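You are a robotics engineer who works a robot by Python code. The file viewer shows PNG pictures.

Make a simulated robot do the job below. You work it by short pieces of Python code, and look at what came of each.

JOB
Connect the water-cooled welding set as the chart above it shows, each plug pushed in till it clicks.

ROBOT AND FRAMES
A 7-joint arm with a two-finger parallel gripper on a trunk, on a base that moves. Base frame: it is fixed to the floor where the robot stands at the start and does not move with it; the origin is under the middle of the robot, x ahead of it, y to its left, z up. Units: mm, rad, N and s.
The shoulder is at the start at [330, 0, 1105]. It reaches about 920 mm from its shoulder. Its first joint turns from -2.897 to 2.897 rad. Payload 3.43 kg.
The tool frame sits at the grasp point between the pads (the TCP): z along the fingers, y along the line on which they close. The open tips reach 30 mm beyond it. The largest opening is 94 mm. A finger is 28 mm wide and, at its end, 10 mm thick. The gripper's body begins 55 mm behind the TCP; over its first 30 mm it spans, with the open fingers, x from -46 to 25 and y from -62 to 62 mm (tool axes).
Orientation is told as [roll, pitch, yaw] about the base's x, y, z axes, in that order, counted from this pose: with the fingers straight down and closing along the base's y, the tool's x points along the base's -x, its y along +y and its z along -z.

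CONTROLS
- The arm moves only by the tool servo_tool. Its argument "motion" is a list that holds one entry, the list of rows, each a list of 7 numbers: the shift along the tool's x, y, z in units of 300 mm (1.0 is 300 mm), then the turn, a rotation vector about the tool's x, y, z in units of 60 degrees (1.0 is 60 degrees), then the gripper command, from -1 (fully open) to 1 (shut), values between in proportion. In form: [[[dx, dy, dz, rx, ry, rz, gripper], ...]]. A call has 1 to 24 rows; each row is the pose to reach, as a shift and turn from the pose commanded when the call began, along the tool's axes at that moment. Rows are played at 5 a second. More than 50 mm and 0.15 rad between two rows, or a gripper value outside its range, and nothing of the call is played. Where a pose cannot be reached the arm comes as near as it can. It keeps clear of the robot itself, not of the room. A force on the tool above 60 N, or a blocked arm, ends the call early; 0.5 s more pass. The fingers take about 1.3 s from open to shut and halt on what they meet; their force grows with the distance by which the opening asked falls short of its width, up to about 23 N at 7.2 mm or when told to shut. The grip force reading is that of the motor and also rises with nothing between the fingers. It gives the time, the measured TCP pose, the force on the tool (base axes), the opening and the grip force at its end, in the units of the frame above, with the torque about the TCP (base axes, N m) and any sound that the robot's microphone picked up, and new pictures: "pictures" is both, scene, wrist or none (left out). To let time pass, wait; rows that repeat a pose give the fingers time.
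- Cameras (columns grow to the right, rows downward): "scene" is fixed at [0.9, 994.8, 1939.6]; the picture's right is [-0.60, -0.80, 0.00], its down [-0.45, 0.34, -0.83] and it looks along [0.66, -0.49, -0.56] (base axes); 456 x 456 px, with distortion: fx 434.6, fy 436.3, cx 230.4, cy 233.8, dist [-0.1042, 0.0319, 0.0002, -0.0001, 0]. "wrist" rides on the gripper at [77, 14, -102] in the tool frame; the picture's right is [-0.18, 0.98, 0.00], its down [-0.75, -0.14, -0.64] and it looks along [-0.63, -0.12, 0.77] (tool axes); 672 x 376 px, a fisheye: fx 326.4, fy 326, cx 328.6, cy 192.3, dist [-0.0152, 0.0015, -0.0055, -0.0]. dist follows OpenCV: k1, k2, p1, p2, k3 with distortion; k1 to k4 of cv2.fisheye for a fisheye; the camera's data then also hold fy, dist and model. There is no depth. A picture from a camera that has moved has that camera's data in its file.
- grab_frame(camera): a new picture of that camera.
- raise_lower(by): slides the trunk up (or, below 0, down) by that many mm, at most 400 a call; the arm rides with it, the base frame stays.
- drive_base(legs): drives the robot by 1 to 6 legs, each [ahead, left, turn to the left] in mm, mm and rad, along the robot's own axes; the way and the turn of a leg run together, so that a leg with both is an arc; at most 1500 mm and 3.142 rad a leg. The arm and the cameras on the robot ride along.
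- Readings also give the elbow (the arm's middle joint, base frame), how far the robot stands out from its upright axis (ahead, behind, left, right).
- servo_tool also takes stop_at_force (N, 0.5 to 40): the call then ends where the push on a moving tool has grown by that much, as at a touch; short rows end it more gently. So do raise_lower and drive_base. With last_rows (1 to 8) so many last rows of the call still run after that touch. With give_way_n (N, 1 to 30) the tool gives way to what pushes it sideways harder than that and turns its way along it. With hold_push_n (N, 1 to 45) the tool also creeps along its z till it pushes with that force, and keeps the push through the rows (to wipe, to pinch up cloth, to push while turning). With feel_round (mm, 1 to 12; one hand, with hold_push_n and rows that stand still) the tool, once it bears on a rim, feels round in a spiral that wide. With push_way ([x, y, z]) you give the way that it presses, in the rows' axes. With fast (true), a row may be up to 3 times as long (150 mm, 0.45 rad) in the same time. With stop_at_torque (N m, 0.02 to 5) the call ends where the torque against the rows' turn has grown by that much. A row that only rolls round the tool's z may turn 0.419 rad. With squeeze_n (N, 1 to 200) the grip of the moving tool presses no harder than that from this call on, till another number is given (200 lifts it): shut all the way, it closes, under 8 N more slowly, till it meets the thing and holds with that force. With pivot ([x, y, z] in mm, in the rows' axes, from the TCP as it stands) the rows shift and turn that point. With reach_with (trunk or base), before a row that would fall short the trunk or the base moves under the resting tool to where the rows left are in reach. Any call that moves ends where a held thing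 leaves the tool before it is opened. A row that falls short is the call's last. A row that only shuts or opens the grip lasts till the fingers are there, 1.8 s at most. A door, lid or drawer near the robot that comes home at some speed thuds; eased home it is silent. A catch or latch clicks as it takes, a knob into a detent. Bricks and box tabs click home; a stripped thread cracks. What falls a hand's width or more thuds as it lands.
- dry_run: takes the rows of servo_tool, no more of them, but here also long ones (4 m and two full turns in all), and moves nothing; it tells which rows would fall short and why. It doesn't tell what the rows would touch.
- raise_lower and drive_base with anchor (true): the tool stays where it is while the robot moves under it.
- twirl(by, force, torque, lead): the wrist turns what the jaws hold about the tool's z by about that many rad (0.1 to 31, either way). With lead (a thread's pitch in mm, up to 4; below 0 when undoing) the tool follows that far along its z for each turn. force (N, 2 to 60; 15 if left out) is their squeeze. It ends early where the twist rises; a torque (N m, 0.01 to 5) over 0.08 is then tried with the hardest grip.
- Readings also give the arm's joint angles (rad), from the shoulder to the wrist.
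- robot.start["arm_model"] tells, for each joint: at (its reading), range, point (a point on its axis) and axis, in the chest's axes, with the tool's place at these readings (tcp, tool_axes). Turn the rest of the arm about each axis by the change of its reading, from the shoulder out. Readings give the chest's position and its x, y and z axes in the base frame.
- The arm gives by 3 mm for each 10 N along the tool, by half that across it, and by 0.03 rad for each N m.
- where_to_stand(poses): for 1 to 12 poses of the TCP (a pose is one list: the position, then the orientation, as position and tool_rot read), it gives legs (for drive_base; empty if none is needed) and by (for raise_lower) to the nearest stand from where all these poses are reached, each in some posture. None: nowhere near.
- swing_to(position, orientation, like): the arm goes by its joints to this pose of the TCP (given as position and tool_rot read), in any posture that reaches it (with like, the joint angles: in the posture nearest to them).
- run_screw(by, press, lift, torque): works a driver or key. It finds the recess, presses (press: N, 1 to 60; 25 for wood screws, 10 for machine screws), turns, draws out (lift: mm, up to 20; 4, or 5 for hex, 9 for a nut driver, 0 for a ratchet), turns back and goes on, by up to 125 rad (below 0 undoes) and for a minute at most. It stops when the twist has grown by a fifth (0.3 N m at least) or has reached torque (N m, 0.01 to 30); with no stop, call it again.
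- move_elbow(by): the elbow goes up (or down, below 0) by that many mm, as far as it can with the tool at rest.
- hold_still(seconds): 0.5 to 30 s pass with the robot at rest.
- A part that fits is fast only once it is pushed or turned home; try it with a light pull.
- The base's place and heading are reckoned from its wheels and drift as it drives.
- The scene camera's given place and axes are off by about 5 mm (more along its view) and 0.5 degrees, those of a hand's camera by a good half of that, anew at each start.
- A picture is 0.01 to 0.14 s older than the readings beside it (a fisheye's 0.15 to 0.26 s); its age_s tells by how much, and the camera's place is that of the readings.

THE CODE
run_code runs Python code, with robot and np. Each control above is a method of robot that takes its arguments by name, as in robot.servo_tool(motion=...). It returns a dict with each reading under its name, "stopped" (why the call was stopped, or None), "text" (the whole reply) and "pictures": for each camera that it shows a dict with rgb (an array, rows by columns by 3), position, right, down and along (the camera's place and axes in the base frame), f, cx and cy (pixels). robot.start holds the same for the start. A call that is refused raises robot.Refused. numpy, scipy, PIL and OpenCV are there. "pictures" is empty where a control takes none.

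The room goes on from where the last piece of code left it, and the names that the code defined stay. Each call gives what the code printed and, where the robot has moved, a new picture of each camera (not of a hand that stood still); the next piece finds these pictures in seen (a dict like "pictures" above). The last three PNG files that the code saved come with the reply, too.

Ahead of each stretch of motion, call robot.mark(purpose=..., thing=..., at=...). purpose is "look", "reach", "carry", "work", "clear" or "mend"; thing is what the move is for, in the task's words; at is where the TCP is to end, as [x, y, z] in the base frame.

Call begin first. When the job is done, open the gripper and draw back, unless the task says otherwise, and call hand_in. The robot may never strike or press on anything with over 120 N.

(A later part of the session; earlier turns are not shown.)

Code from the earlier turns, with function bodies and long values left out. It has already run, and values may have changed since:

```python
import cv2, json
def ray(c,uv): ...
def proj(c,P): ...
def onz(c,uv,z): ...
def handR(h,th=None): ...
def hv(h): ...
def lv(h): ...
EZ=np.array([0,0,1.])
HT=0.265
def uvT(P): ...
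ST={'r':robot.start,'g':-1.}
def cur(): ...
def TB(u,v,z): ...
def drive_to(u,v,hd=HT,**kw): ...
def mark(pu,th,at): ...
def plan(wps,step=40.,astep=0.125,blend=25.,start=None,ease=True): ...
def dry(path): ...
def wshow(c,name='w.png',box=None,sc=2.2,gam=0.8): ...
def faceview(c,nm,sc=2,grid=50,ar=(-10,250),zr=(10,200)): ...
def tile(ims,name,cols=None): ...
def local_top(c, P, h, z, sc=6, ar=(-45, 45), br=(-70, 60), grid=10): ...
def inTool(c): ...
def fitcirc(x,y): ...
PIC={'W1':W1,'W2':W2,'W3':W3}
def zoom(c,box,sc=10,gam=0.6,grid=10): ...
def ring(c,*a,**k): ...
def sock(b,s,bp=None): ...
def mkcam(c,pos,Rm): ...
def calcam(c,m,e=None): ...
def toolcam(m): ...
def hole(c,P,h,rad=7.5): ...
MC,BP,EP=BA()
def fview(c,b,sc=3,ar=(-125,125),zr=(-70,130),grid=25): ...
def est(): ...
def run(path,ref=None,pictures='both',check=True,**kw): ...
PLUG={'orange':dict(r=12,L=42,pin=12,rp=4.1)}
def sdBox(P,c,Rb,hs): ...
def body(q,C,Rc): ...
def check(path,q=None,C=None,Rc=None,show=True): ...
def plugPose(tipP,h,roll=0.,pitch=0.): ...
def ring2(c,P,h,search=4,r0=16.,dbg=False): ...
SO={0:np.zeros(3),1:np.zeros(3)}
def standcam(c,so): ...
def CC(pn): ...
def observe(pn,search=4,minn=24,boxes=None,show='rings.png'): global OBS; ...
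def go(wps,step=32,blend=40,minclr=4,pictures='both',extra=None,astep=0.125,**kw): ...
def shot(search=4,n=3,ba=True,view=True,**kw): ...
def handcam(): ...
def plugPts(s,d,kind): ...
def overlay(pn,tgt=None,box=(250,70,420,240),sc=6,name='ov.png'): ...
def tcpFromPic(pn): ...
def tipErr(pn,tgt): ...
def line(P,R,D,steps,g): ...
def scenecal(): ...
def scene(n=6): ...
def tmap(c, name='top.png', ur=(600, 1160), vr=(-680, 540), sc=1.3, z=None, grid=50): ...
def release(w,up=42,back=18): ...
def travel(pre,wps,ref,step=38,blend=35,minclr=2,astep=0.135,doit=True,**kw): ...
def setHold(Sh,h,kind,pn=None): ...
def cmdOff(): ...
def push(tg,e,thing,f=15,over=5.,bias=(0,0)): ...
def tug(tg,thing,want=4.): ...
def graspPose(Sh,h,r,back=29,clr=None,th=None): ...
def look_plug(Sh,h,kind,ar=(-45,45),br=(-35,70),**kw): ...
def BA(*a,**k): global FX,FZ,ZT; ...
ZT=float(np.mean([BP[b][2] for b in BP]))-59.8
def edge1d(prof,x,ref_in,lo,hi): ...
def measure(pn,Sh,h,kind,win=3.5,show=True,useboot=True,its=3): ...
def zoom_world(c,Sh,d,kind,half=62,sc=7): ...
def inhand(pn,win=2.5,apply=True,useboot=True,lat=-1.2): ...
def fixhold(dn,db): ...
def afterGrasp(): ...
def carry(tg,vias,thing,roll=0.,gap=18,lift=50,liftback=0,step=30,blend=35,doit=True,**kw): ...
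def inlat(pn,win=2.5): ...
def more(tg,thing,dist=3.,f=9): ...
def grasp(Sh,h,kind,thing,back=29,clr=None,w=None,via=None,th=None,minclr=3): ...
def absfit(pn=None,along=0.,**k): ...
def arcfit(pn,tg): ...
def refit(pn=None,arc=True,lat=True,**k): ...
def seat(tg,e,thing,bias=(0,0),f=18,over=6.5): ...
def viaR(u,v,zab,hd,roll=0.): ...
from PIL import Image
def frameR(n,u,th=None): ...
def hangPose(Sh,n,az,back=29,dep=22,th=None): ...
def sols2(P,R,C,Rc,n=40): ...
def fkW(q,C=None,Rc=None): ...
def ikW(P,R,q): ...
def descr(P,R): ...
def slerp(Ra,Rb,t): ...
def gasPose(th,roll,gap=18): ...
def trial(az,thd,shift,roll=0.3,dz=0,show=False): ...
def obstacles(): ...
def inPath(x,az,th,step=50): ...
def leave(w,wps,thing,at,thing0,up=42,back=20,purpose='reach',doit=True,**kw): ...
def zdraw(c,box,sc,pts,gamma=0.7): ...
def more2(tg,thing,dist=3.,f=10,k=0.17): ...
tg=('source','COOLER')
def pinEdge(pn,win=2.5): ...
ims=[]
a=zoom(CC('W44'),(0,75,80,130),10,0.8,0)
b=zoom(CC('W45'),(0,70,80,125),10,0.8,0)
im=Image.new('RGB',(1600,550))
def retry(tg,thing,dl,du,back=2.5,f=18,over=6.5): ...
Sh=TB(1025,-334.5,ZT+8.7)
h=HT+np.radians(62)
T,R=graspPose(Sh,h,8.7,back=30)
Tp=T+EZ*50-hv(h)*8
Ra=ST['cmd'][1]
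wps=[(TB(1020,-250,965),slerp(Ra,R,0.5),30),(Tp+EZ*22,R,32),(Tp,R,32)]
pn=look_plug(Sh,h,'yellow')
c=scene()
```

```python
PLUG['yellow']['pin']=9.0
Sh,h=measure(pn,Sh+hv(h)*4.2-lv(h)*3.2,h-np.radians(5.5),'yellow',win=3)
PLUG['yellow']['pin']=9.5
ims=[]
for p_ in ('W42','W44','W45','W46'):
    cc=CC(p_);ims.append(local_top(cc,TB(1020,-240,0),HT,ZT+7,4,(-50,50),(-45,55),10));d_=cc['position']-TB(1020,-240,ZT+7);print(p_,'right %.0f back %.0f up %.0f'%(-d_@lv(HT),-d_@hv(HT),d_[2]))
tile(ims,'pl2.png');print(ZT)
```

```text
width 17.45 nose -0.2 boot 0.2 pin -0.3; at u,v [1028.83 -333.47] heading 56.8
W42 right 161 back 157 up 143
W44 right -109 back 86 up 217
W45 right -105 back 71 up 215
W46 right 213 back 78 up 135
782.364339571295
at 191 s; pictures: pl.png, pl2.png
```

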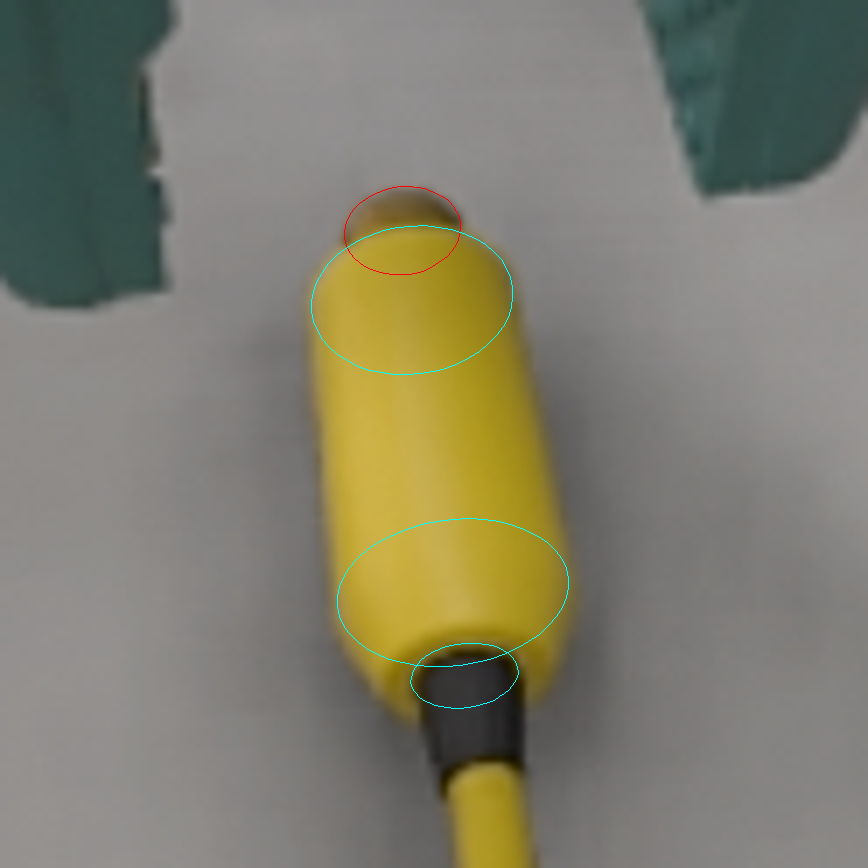

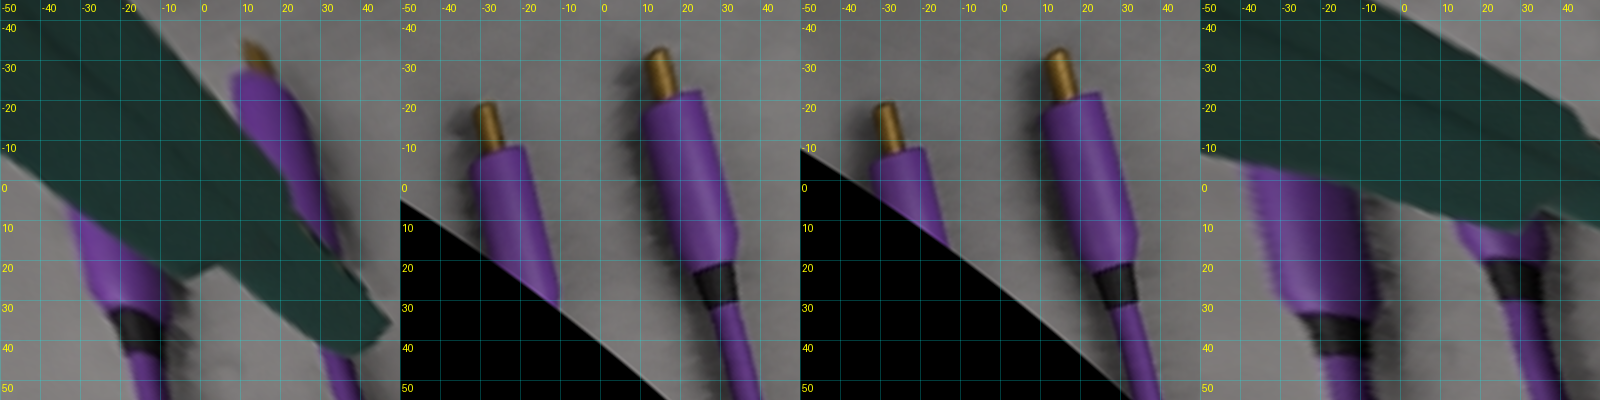

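```python
def inhand(pn,win=2.5,apply=True,useboot=True,lat=-1.2):
    H=ST['hold'];K=PLUG[H['kind']];t=handcam();img=np.sqrt(PIC[pn]['rgb'].astype(np.float32))*16;d=H['d'];u=np.cross(d,[0,1.,0]);y=np.array([0,1.,0]);out=[]
    front=(K['pin']-0.7,K['rp'],np.linspace(-0.3,0.0,4)*K['rp']) if K.get('usepin') else (-0.6,K['r']-0.25,np.linspace(-0.45,-0.1,5)*K['r'])
    for a,rad,ys in (front,(-K['L'],K['rb'],np.linspace(-0.4,0.4,5)*K['rb'])):
        x=np.arange(-win-2,win+2,0.08);P=H['s']+d*a+y*ys[:,None,None]+u*(np.sqrt(rad**2-ys**2)[:,None,None]+x[None,:,None])
        uv=proj(t,P.reshape(-1,3)).reshape(P.shape[:-1]+(2,)).astype(np.float32);I=cv2.remap(img,uv[...,0],uv[...,1],cv2.INTER_CUBIC).mean(0);out.append(edge1d(I,x,None,-win,win))
    print('in-hand: nose %+.2f boot %+.2f'%tuple(out));return np.array(out)
def afterGrasp():
    a=inhand(ST['pn']);m=a.mean();H=ST['hold'];H['s']=H['s']+H['d']*m*0.75;fixhold(m*0.35,m*0.35);ST['ih0']=inhand(ST['pn'])
    print('shoulder %.1f ahead of TCP; fingertips %.1f'%(H['s']@H['d'],np.array([-14,0,30.])@H['d']))
def refit(pn=None,arc=True,lat=True,**k):
    pn=pn or ST['pn'];a=inhand(pn,**k)-ST['ih0'];H=ST['hold'];m=a.mean()
    H['s']=H['s']+H['d']*m*0.5;a=inhand(pn,**k)-ST['ih0'];fixhold(*a);e=tipErr(pn,tg)
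    if arc: o=arcfit(pn,tg);e=e+[0,o[0],-o[1]]
    print('-> e',e);return e
PLUG['yellow']['usepin']=True
r=grasp(Sh,h,'yellow','yellow plug (second end)',back=30.5,w=28)
def viaR(u,v,zab,hd,roll=0.,pitch=0.):
    P,R=plugPose(TB(u,v,ZT+zab),HT+np.radians(hd),roll,np.radians(pitch));return (P,R,None)
tg=('cooler','SIGNAL');roll=0.15
vias=[viaR(1030,-320,230,45,0,22),viaR(1000,-170,380,28,0,42),viaR(975,30,375,18,0,42),viaR(960,235,270,10,0.1,22),viaR(1010,322,170,0,roll,5)]
carry(tg,vias,'yellow plug (second end)',roll,lift=50,doit=False)
```

```text
true-cmd [-1.03  2.39 -2.23]
rows 5 end q [ 0.49  0.66  0.18  0.89  0.27 -1.56 -1.62] margin 0.30 (j6 row 0) elbow [ 760.    9. 1076.] 
   {'fore': '60 source @3', 'wrist': '58 source @3', 'rail': '50 panel @3'}
t=193.4 pos=[1073.9, -82.6, 815.4] rot=[-0.013, -0.398, 1.258] F=[-0.9, 0.0, -0.1] T=[0.01, -0.01, -0.01] w=17.0 gf=23.1 stop=None
   q=[0.487, 0.66, 0.185, 0.897, 0.283, -1.553, -1.62] elbow=[760.7, 11.9, 1074.0] chest=[510.7, 69.9, 1345.8] {"joints allow a turn about the tool's z of": [4.887, -1.571]}
   panel EARTH off [0.6 0.4] r 15.94 n 25 rms 0.04
   panel ARGON off [0.8 0.5] r 16.05 n 72 rms 0.03
cost 76.7 mount [ 0.83 -0.44  3.61] [0.01 0.22 0.2 ] sd [0.18 0.76 0.51] finger [ 12.84 -13.86  27.51   1.01  -1.01] last stand [ 0.66 -0.15 -0.06]
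   cooler [978.   604.09 842.41   0.29  50.05  -0.    79.68] 16.62 deg sd [0.46 0.42 0.91] 0.17
   feeder [927.98 307.   842.35   0.31  74.84  50.18  79.75] 17.48 deg sd [0.32 0.23 0.88] 0.07
   source [1107.14   97.26  842.05    0.23   60.12   60.21   79.76] 13.05 deg sd [0.38 0.37 0.9 ] 0.25
   panel [1200.72 -144.33  842.16    0.28   74.84   74.69   89.7 ] 16.02 deg sd [0.45 0.39 0.91] 0.09
   [] {'W46': [-0.92, -0.67, 0.92, -0.03, -0.02, 0.03], 'W47': [-0.05, 0.58, -0.47, 0.0, 0.01, 0.01]}
W47
in-hand [-18.92   3.13  34.03] [-0.92  0.    0.39]
in-hand: nose -1.16 boot -0.63
in-hand: nose -0.47 boot +0.25
shoulder 29.9 ahead of TCP; fingertips 24.5
own IK fails at row 6 [1055.76  -77.44 1007.46] [ 0.4   0.62  0.43  1.47  0.48 -2.   -1.37]
every row is in reach
at 193 s; pictures: scene, wrist, ov.png
```

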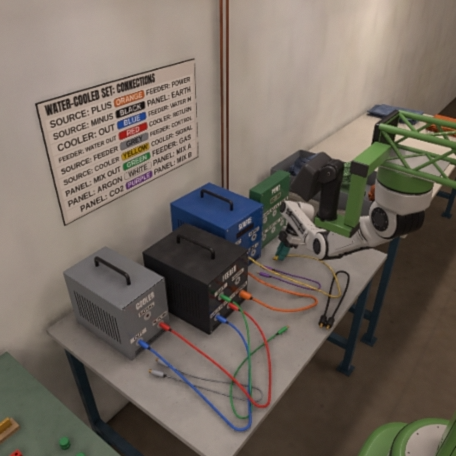

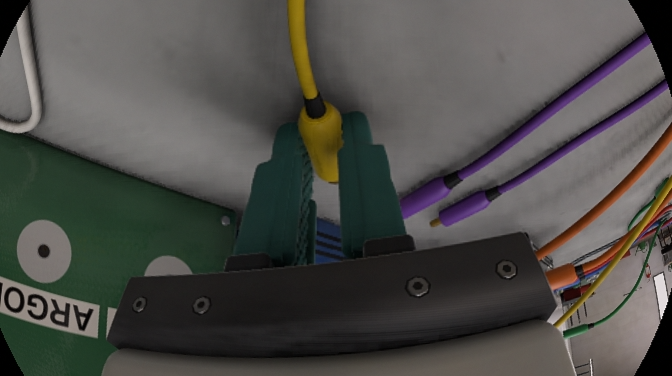

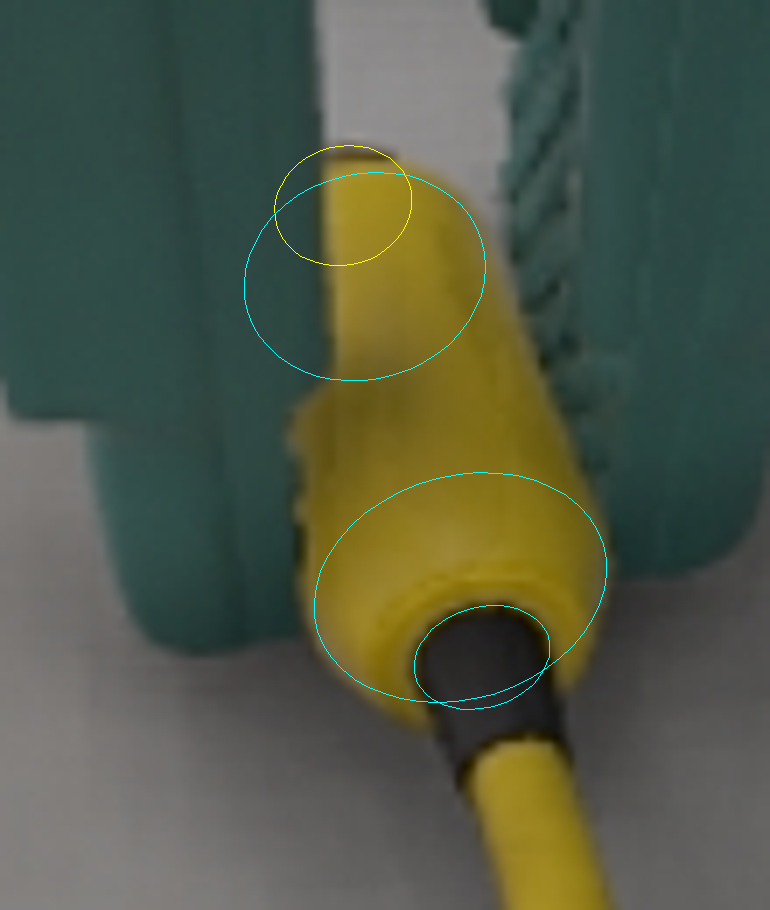

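```python
vias=[viaR(1030,-320,200,35,-0.1,28),viaR(1005,-190,370,22,-0.1,48),viaR(985,20,385,18,0,48),viaR(965,235,280,12,0.1,26),viaR(1015,322,170,0,roll,6)]
carry(tg,vias,'yellow plug (second end)',roll,lift=35,doit=False)
```

```text
own IK fails at row 17 [ 939.67  169.32 1148.11] [-0.29 -0.01  0.46  2.56  0.44 -1.38 -0.29]
every row is in reach
at 193 s; pictures: scene, wrist
```

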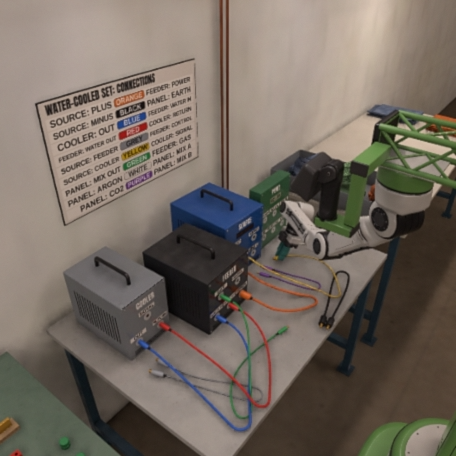

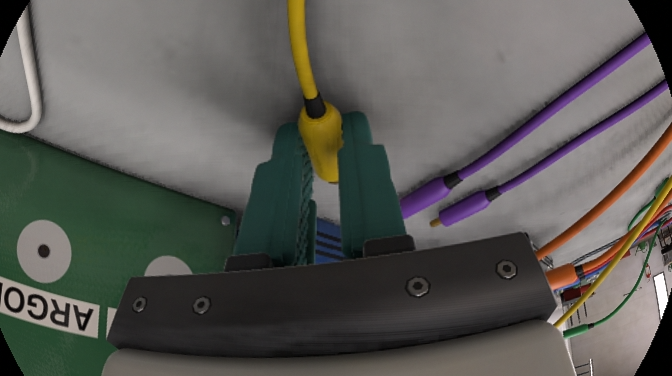

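```python
vias=[viaR(1030,-320,200,35,-0.1,28),viaR(1030,-190,360,22,-0.1,42),viaR(1025,20,375,18,0,40),viaR(985,240,290,12,0.1,26),viaR(1015,322,175,0,roll,6)]
carry(tg,vias,'yellow plug (second end)',roll,lift=35,doit=False)
```

```text
rows 37 end q [-0.77  0.72  0.06  1.05 -0.19 -1.38  0.72] margin 0.08 (j4 row 17) elbow [ 651.  305. 1093.] 
   {'fore': '62 source @0', 'wrist': '60 source @0', 'hand': '27 cooler @36', 'rail': '8 cooler @36'}
every row is in reach
at 193 s; pictures: scene, wrist
```

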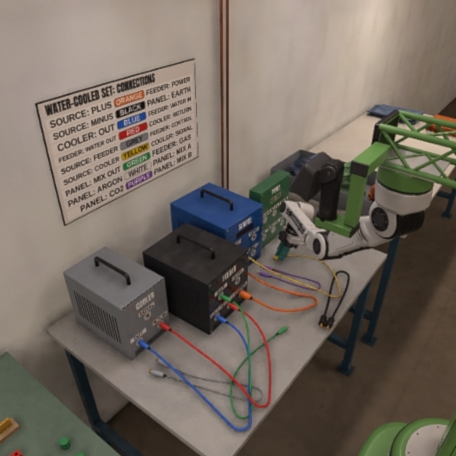

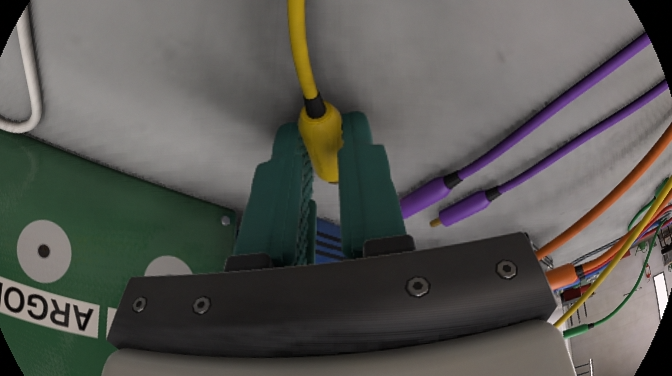

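```python
P,R=ST['cmd'];Tq,Rq=plugPose(sock(*tg)-hv(BP['cooler'][3])*18,BP['cooler'][3],roll)
mark('carry','yellow plug (second end)',plugPose(sock(*tg),BP['cooler'][3],roll)[0])
wps=[(P+EZ*35,R,None)]+vias+[(Tq-hv(BP['cooler'][3])*22+EZ*4,Rq,None),(Tq,Rq,None)]
pathY=plan(wps,step=32,blend=35,start=(P,R));print(len(pathY))
r=run(pathY[:23],(P,R))
c=scene();Image.fromarray(c['rgb'].astype(np.uint8)).crop((130,200,390,440)).resize((1170,1080),Image.BICUBIC).save('crop.png')
```

```text
34
t=199.0 pos=[894.6, 361.0, 1114.3] rot=[0.071, -0.993, 0.493] F=[0.5, -0.2, -0.1] T=[0.01, 0.05, -0.02] w=16.5 gf=22.7 stop=None
   q=[-0.663, 0.127, 0.052, 2.342, -0.26, -1.496, 0.23] elbow=[562.7, 138.4, 981.4] chest=[510.6, 70.1, 1346.0] {"joints allow a turn about the tool's z of": [2.793, -3.142]}
at 199 s; pictures: scene, wrist, crop.png
```

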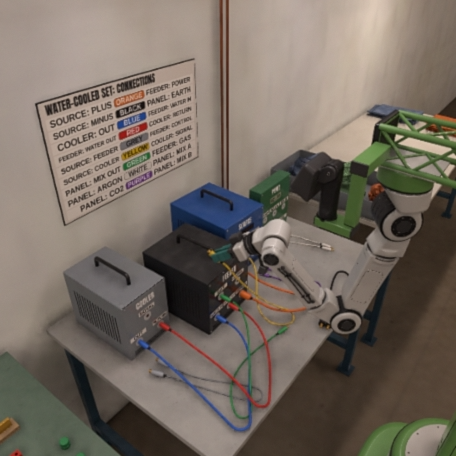

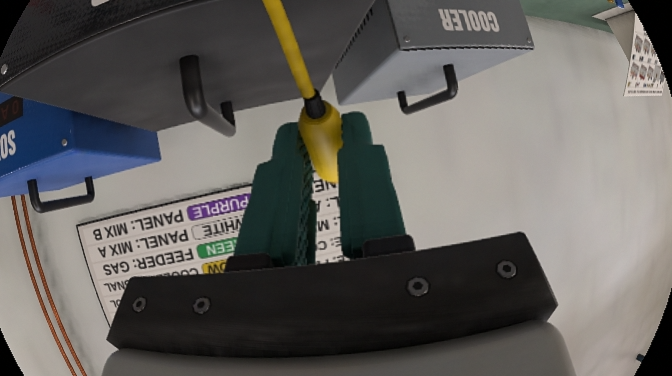

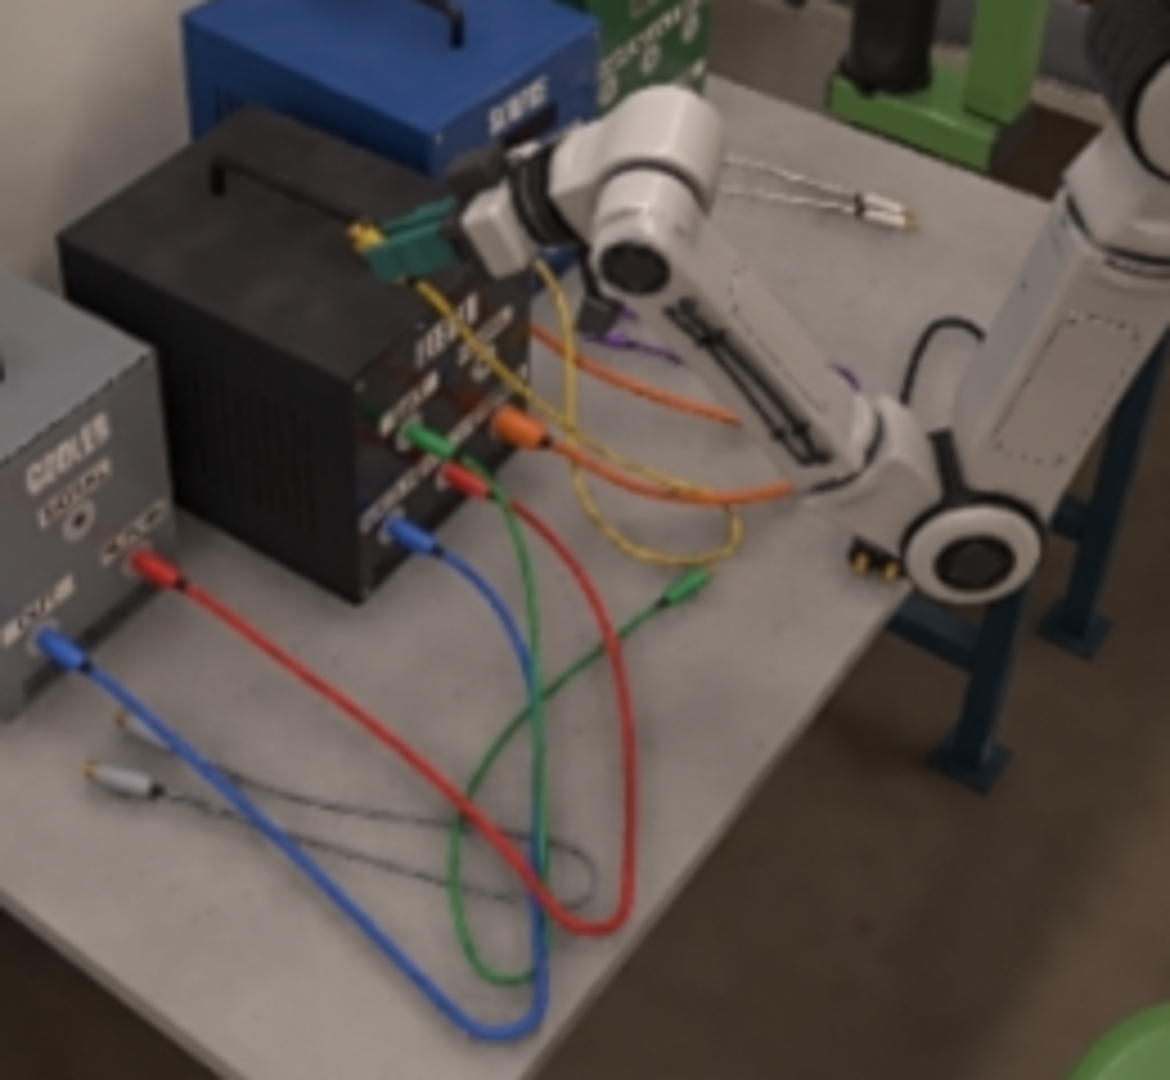

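```python
r=run(pathY[23:],ST['cmd'])
pn=shot(3,minn=18,show=None,view=False);a=inhand(pn)-ST['ih0'];print('slip',a);overlay(pn,tg,(270,80,395,235),6);tipErr(pn,tg)
c=scene();Image.fromarray(c['rgb'].astype(np.uint8)).crop((130,200,390,440)).resize((1170,1080),Image.BICUBIC).save('crop.png')
```

```text
t=201.7 pos=[923.9, 583.9, 944.5] rot=[0.165, -0.41, 0.227] F=[-0.7, -2.2, -0.6] T=[-0.05, 0.02, 0.07] w=16.5 gf=23.4 stop=None
   q=[-0.806, 0.637, 0.066, 1.204, -0.206, -1.431, 0.745] elbow=[630.5, 289.4, 1068.0] chest=[510.5, 70.1, 1345.9] {"joints allow a turn about the tool's z of": [2.618, -5.061]}
W48
in-hand: nose +1.32 boot +0.08
slip [ 1.79 -0.16]
tip (along,left,up) [-17.03   0.53  -1.45] axis err yaw -0.12 pitch 1.00 deg
at 202 s; pictures: scene, wrist, ov.png, crop.png
```

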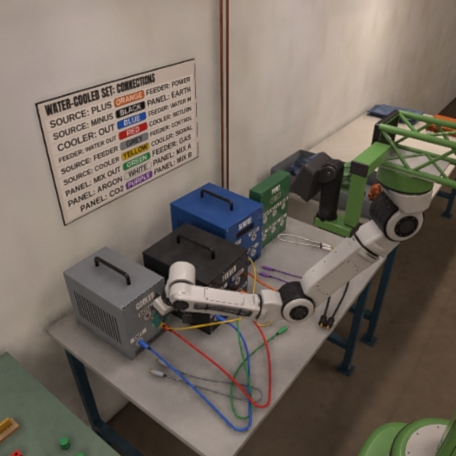

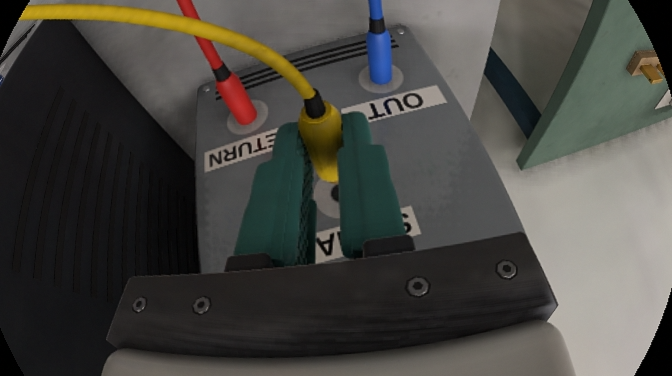

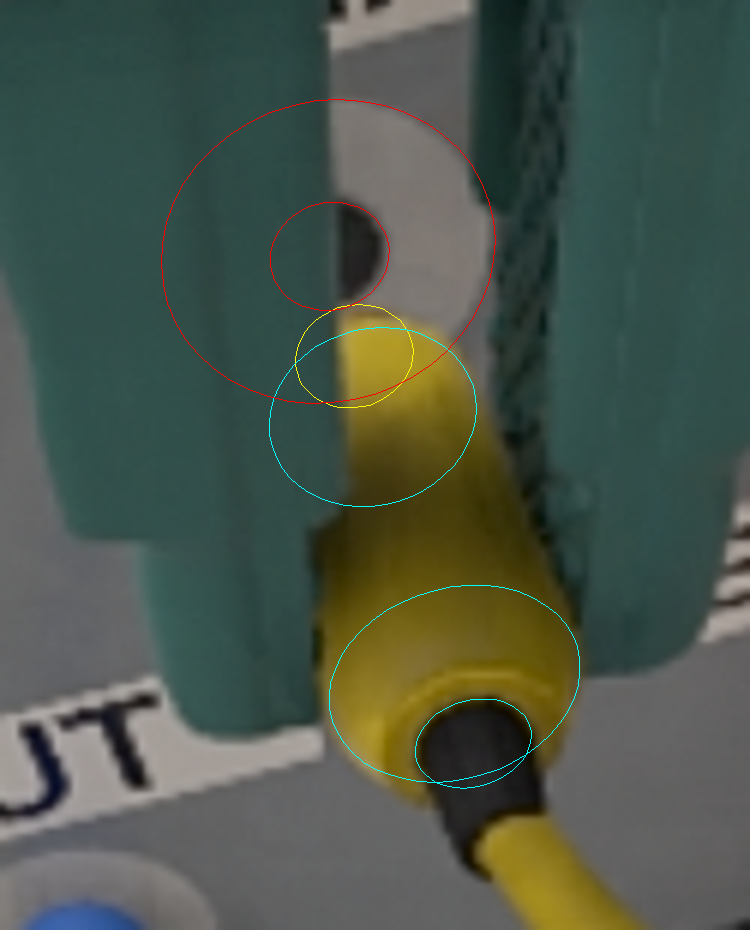

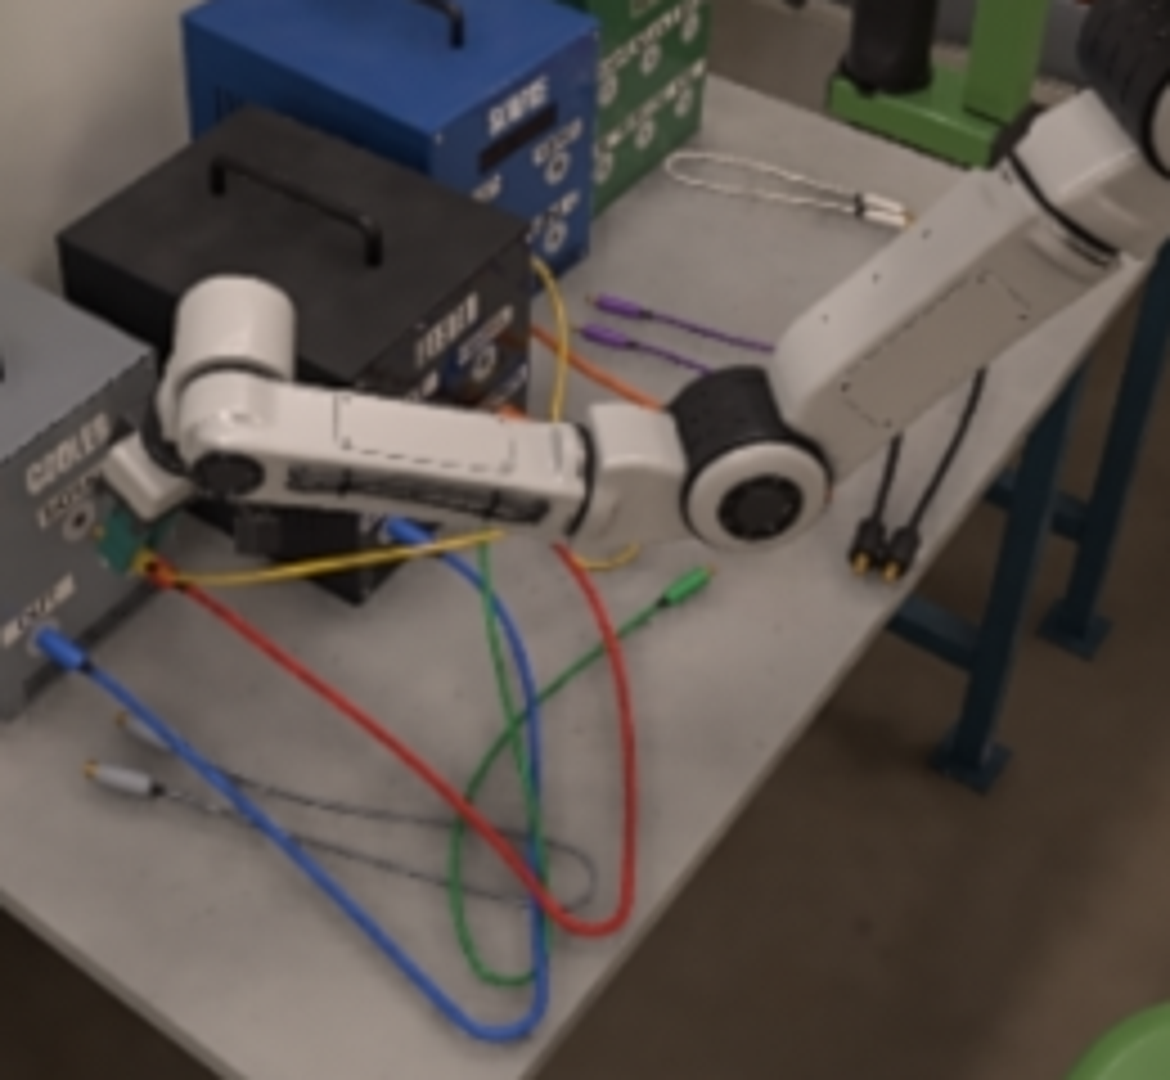

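```python
fixhold(-0.15,-0.1);e=tipErr(pn,tg);o=arcfit(pn,tg);e=e+[0,o[0],-o[1]];print(e)
F=seat(tg,e,'yellow plug')
```

```text
tip (along,left,up) [-17.03   0.56  -1.61] axis err yaw -0.10 pitch 0.94 deg
arc: ring seen right -0.61 up 0.19 (n 30, -48..72 deg, rms 0.10)
[-17.03  -0.06  -1.79]
t=204.2 pos=[951.7, 591.7, 947.6] rot=[0.157, -0.394, 0.23] F=[-14.6, -7.4, -0.6] T=[-0.18, 0.35, 0.06] w=16.5 gf=23.2 stop=None
   q=[-0.763, 0.723, 0.059, 1.065, -0.187, -1.389, 0.721] elbow=[650.5, 302.1, 1094.5] chest=[507.8, 70.6, 1345.5] {"joints allow a turn about the tool's z of": [2.618, -4.887], 'heard': 'snap'}
depth 10.8 of 9.5; force along -16.1 left -2.9 up -0.6; heard snap
t=205.1 pos=[952.4, 592.7, 946.8] rot=[0.163, -0.407, 0.224] F=[2.5, 0.2, -3.1] T=[-0.04, 0.05, 0.05] w=16.5 gf=23.0 stop=None
   q=[-0.768, 0.71, 0.059, 1.08, -0.194, -1.381, 0.728] elbow=[649.0, 303.5, 1088.6] chest=[511.7, 69.9, 1344.8] {"joints allow a turn about the tool's z of": [2.618, -4.887]}
pull: force along socket 2.5 N, moved 1.0 of 7.0 None
at 205 s; pictures: scene, wrist
```

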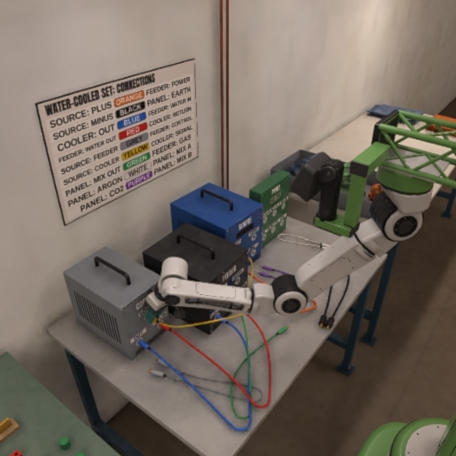

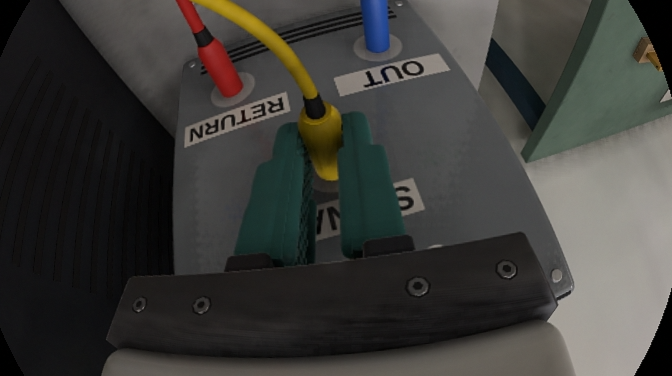

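```python
t=handcam()
for px in ((108,343),(128,278),(524,234),(556,305),(103,372),(572,374),(548,320),(112,348)):
    d=ray(t,np.array(px,float));o=np.array(t['position'])
    print(px,'on x=25:',o+d*(25-o[0])/d[0],' on x=20:',o+d*(20-o[0])/d[0],' on z=-55:',o+d*(-55-o[2])/d[2])
r=ST['r'];C=np.array(r['chest position']);Rc=np.array(r['chest axes']).T
def seatPose(tg,roll=0.,th=None):
    hs=BP[tg[0]][3];u=EZ*np.cos(roll)-lv(hs)*np.sin(roll);return sock(*tg)-hv(hs)*30+u*24,frameR(hv(hs),u,th)
tests={n:seatPose(('panel',n)) for n in ('CO2','MIX B','ARGON','EARTH','MIX OUT')}
tests['white']=graspPose(TB(872,-543,0),HT+np.radians(-170),7);tests['black']=graspPose(TB(682,-112,0),HT+np.radians(95),12);tests['green']=graspPose(TB(777,-25,0),HT+np.radians(-97),7);tests['purple']=graspPose(TB(1040,-257,0),HT+np.radians(12),7)
for sh in ((0,0,0),(0,-120,0),(0,-220,0),(0,-300,0)):
    print(sh);Cc=C+hv(HT)*sh[0]+lv(HT)*sh[1]+EZ*sh[2]
    for n,(P,R) in tests.items():
        W=P-R[:,2]*235;d=W-Cc;print('   %-8s wrist dist %.0f dir %.0f'%(n,np.linalg.norm(d),np.degrees(np.arctan2(d@lv(HT),d@hv(HT)))),end='')
    print()
c=scene();Image.fromarray(c['rgb'].astype(np.uint8)).resize((1140,1140),Image.BICUBIC).save('crop.png')
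```

```text
(108, 343) on x=25: [ 25.   -43.61 -79.07]  on x=20: [ 20.   -49.45 -77.04]  on z=-55: [ -34.5  -113.19  -55.  ]
(128, 278) on x=25: [ 25.   -45.17 -60.53]  on x=20: [ 20.   -51.18 -56.65]  on z=-55: [ 17.88 -53.72 -55.  ]
(524, 234) on x=25: [ 25.    45.97 -60.91]  on x=20: [ 20.    49.1  -57.07]  on z=-55: [ 17.31  50.79 -55.  ]
(556, 305) on x=25: [ 25.    45.74 -78.21]  on x=20: [ 20.    48.85 -76.1 ]  on z=-55: [-30.06  79.93 -55.  ]
(103, 372) on x=25: [ 25.   -42.31 -86.27]  on x=20: [ 20.   -48.03 -84.97]  on z=-55: [ -95.25 -179.81  -55.  ]
(572, 374) on x=25: [ 25.    44.07 -91.47]  on x=20: [ 20.    47.01 -90.69]  on z=-55: [-208.8   181.42  -55.  ]
(548, 320) on x=25: [ 25.    43.04 -80.53]  on x=20: [ 20.    45.87 -78.65]  on z=-55: [-43.04  81.59 -55.  ]
(112, 348) on x=25: [ 25.   -41.75 -80.12]  on x=20: [ 20.   -47.41 -78.2 ]  on z=-55: [ -40.54 -115.96  -55.  ]
(0, 0, 0)
   CO2      wrist dist 725 dir -43   MIX B    wrist dist 697 dir -43   ARGON    wrist dist 678 dir -38   EARTH    wrist dist 638 dir -33   MIX OUT  wrist dist 607 dir -33   white    wrist dist 729 dir -44   black    wrist dist 394 dir -42   green    wrist dist 448 dir 29   purple   wrist dist 561 dir -27
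(0, -120, 0)
   CO2      wrist dist 654 dir -35   MIX B    wrist dist 624 dir -35   ARGON    wrist dist 617 dir -29   EARTH    wrist dist 588 dir -22   MIX OUT  wrist dist 554 dir -22   white    wrist dist 661 dir -35   black    wrist dist 362 dir -13   green    wrist dist 503 dir 45   purple   wrist dist 527 dir -13
(0, -220, 0)
   CO2      wrist dist 608 dir -26   MIX B    wrist dist 575 dir -26   ARGON    wrist dist 581 dir -19   EARTH    wrist dist 563 dir -11   MIX OUT  wrist dist 527 dir -11   white    wrist dist 616 dir -26   black    wrist dist 364 dir 18   green    wrist dist 564 dir 54   purple   wrist dist 519 dir 1
(0, -300, 0)
   CO2      wrist dist 580 dir -18   MIX B    wrist dist 546 dir -18   ARGON    wrist dist 563 dir -10   EARTH    wrist dist 555 dir -2   MIX OUT  wrist dist 519 dir -2   white    wrist dist 590 dir -18   black    wrist dist 385 dir 37   green    wrist dist 621 dir 59   purple   wrist dist 525 dir 12
at 205 s; pictures: crop.png
```

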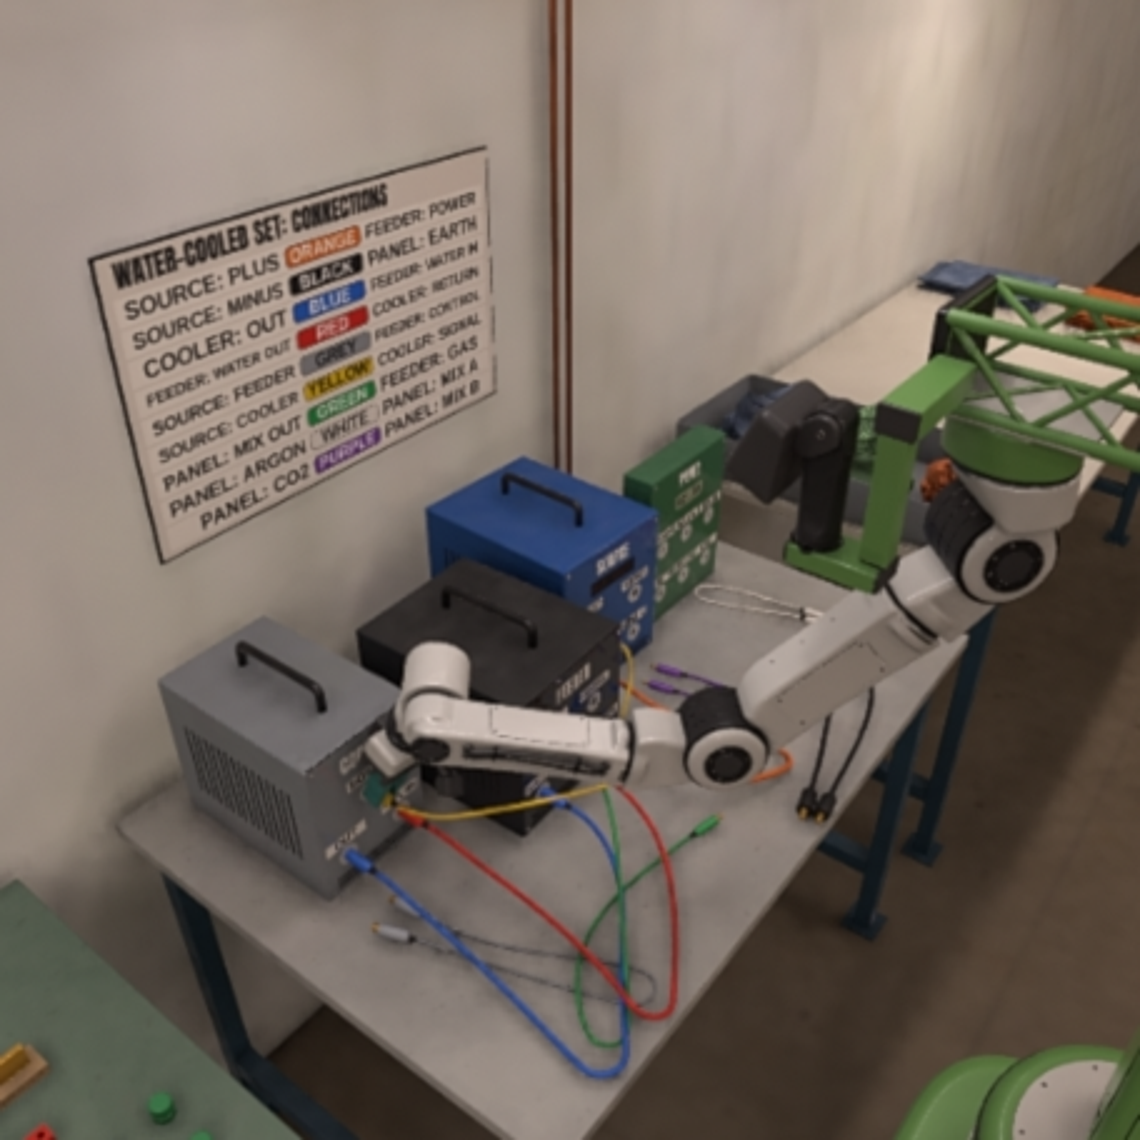

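```python
ref,pre,w1=release(27,38,20);Ra=ref[1]
Rb=handR(HT-np.radians(15),np.radians(25))
path=pre+plan([w1,(TB(985,322,1010),slerp(Ra,Rb,0.5),None),(TB(895,310,1025),Rb,None)],step=36,blend=25,start=(ref[0],ref[1]))
check(path);mark('clear','yellow plug',path[-1][0])
r=run(path,ref,pictures=None)
print('heading',ST['r']['robot x, y, heading'],uvT(np.r_[ST['r']['robot x, y, heading'][:2],0]))
ShW=TB(872,-545,ZT+7);hW=HT+np.radians(-170)
mark('reach','white plug',graspPose(ShW,hW,7)[0])
x,y,hd=ST['r']['robot x, y, heading'];u0,v0=uvT(np.array([x,y,0]))
r=drive_to(u0,v0-200,hd=hd)
ST['cmd']=None;ST['stand']+=1;SO[ST['stand']]=np.zeros(3)
pn=shot(8)
c=scene();tmap(c,'top.png',sc=1.1)
```

```text
rows 8 end q [-1.06  0.51  0.04  1.63 -0.48 -1.97  1.07] margin 0.03 (j6 row 7) elbow [ 563.  278. 1040.] 
   {'hand': '31 cooler @0', 'rail': '12 cooler @0'}
t=207.8 pos=[781.7, 534.8, 1018.9] rot=[0.008, -0.454, 0.001] F=[-0.5, 0.0, -0.8] T=[-0.01, 0.01, 0.03] w=26.5 gf=0.0 stop=None
   q=[-1.054, 0.501, 0.021, 1.628, -0.482, -1.95, 1.084] elbow=[559.7, 276.1, 1036.4] chest=[511.3, 69.8, 1344.9] {"joints allow a turn about the tool's z of": [2.094, -4.189]}
heading [190.5, -18.3, 0.278] [179.06 -67.55]
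t=209.8 pos=[831.5, 343.5, 1019.1] rot=[0.007, -0.455, 0.006] F=[0.0, 0.3, 0.4] T=[0.0, -0.03, 0.01] w=26.5 gf=0.1 stop=None
   q=[-1.054, 0.501, 0.023, 1.628, -0.482, -1.951, 1.084] elbow=[608.8, 84.5, 1037.2] chest=[562.8, -120.8, 1344.4] 
[245.8, -211.4, 0.281] [748.0, 450.0, 491.0, 347.0]
   feeder CONTROL off [-2.9  0.3] r 15.80 n 72 rms 0.15
   source MINUS off [-2.3 -0.9] r 15.75 n 51 rms 0.31
   source FEEDER off [-1.9 -0.7] r 15.68 n 71 rms 0.19
cost 78.3 mount [ 0.84 -0.46  3.64] [0.   0.22 0.2 ] sd [0.18 0.76 0.51] finger [ 12.86 -13.82  27.47   0.99  -1.02] last stand [ 0.25  1.29 -0.17]
   cooler [979.27 605.33 842.38   0.29  50.04  -0.    79.67] 16.46 deg sd [1.27 0.92 0.91] 0.20
   feeder [928.38 308.42 842.32   0.3   74.83  50.18  79.74] 17.32 deg sd [0.99 0.79 0.88] 0.12
   source [1106.92   98.13  842.02    0.22   60.11   60.21   79.76] 12.89 deg sd [1.01 0.96 0.89] 0.26
   panel [1199.79 -143.75  842.14    0.28   74.85   74.7    89.71] 15.85 deg sd [1.12 1.07 0.91] 0.13
   [] {'W47': [-0.05, 0.56, -0.48, 0.0, 0.01, 0.01], 'W49': [-0.05, -0.63, 0.38, -0.04, -0.02, -0.02]}
W49
at 210 s; pictures: scene, wrist, w.png, rings.png, top.png
```

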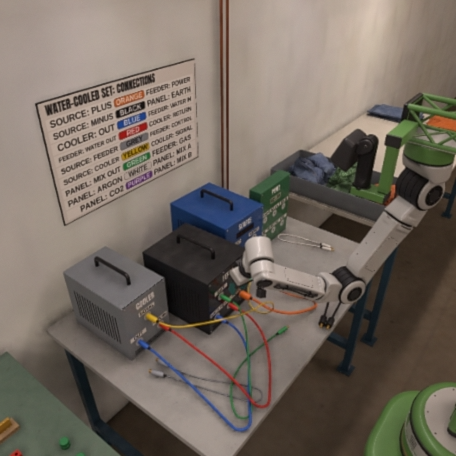

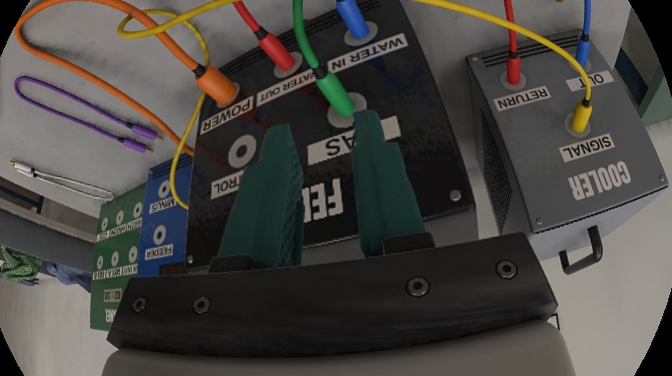

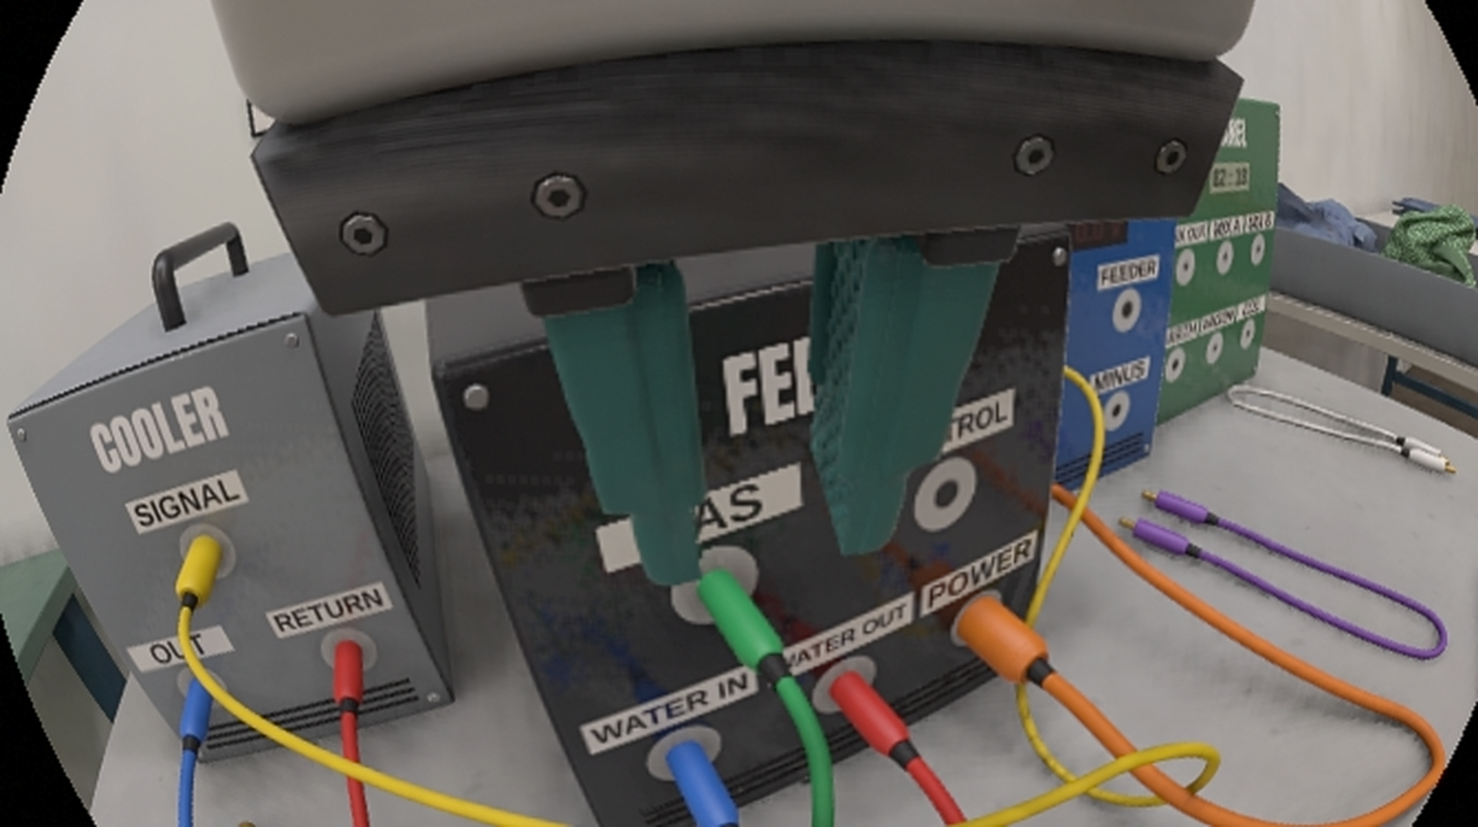

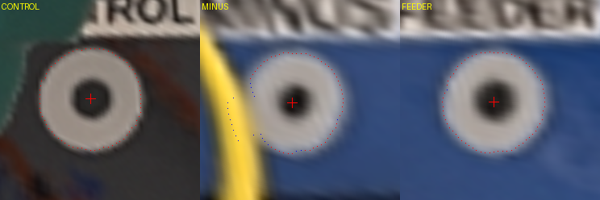

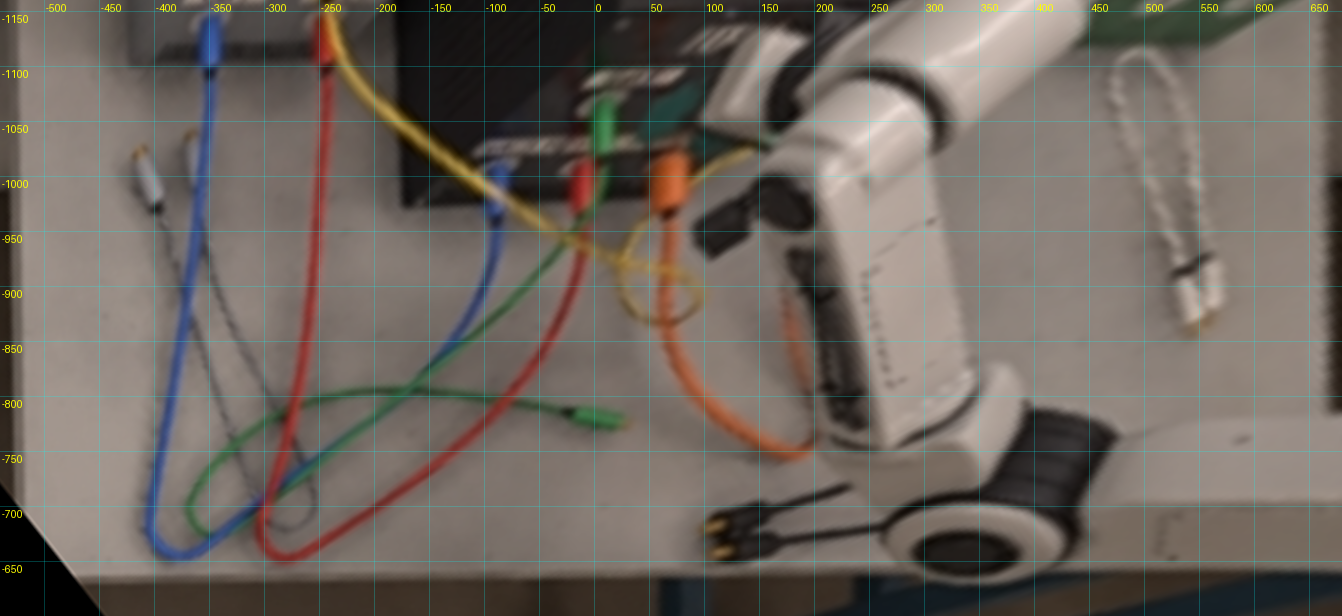

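```python
PLUG['white']=dict(r=7.0,L=42.3,pin=12,rp=2.8,rb=4.4);PLUG['purple']=dict(PLUG['white'])
Sh=TB(872,-545,ZT+7);h=HT+np.radians(-170)
T,R=graspPose(Sh,h,7,back=30);Tp=T+EZ*50-hv(h)*8
wps=[(TB(905,-70,1010),handR(HT-np.radians(40),np.radians(25)),None),(TB(935,-260,965),handR(HT-np.radians(90)),None),(TB(925,-450,915),handR(HT-np.radians(145)),None),(Tp+EZ*10,R,24),(Tp,R,24)]
path=plan(wps,step=40,astep=0.14,blend=35,start=est());check(path);print(dry(path))
```

```text
own IK fails at row 1 [ 850.44  288.54 1016.4 ] [-1.05  0.47  0.04  1.67 -0.5  -1.97  1.1 ]
every row is in reach
at 210 s; pictures: scene, wrist
```

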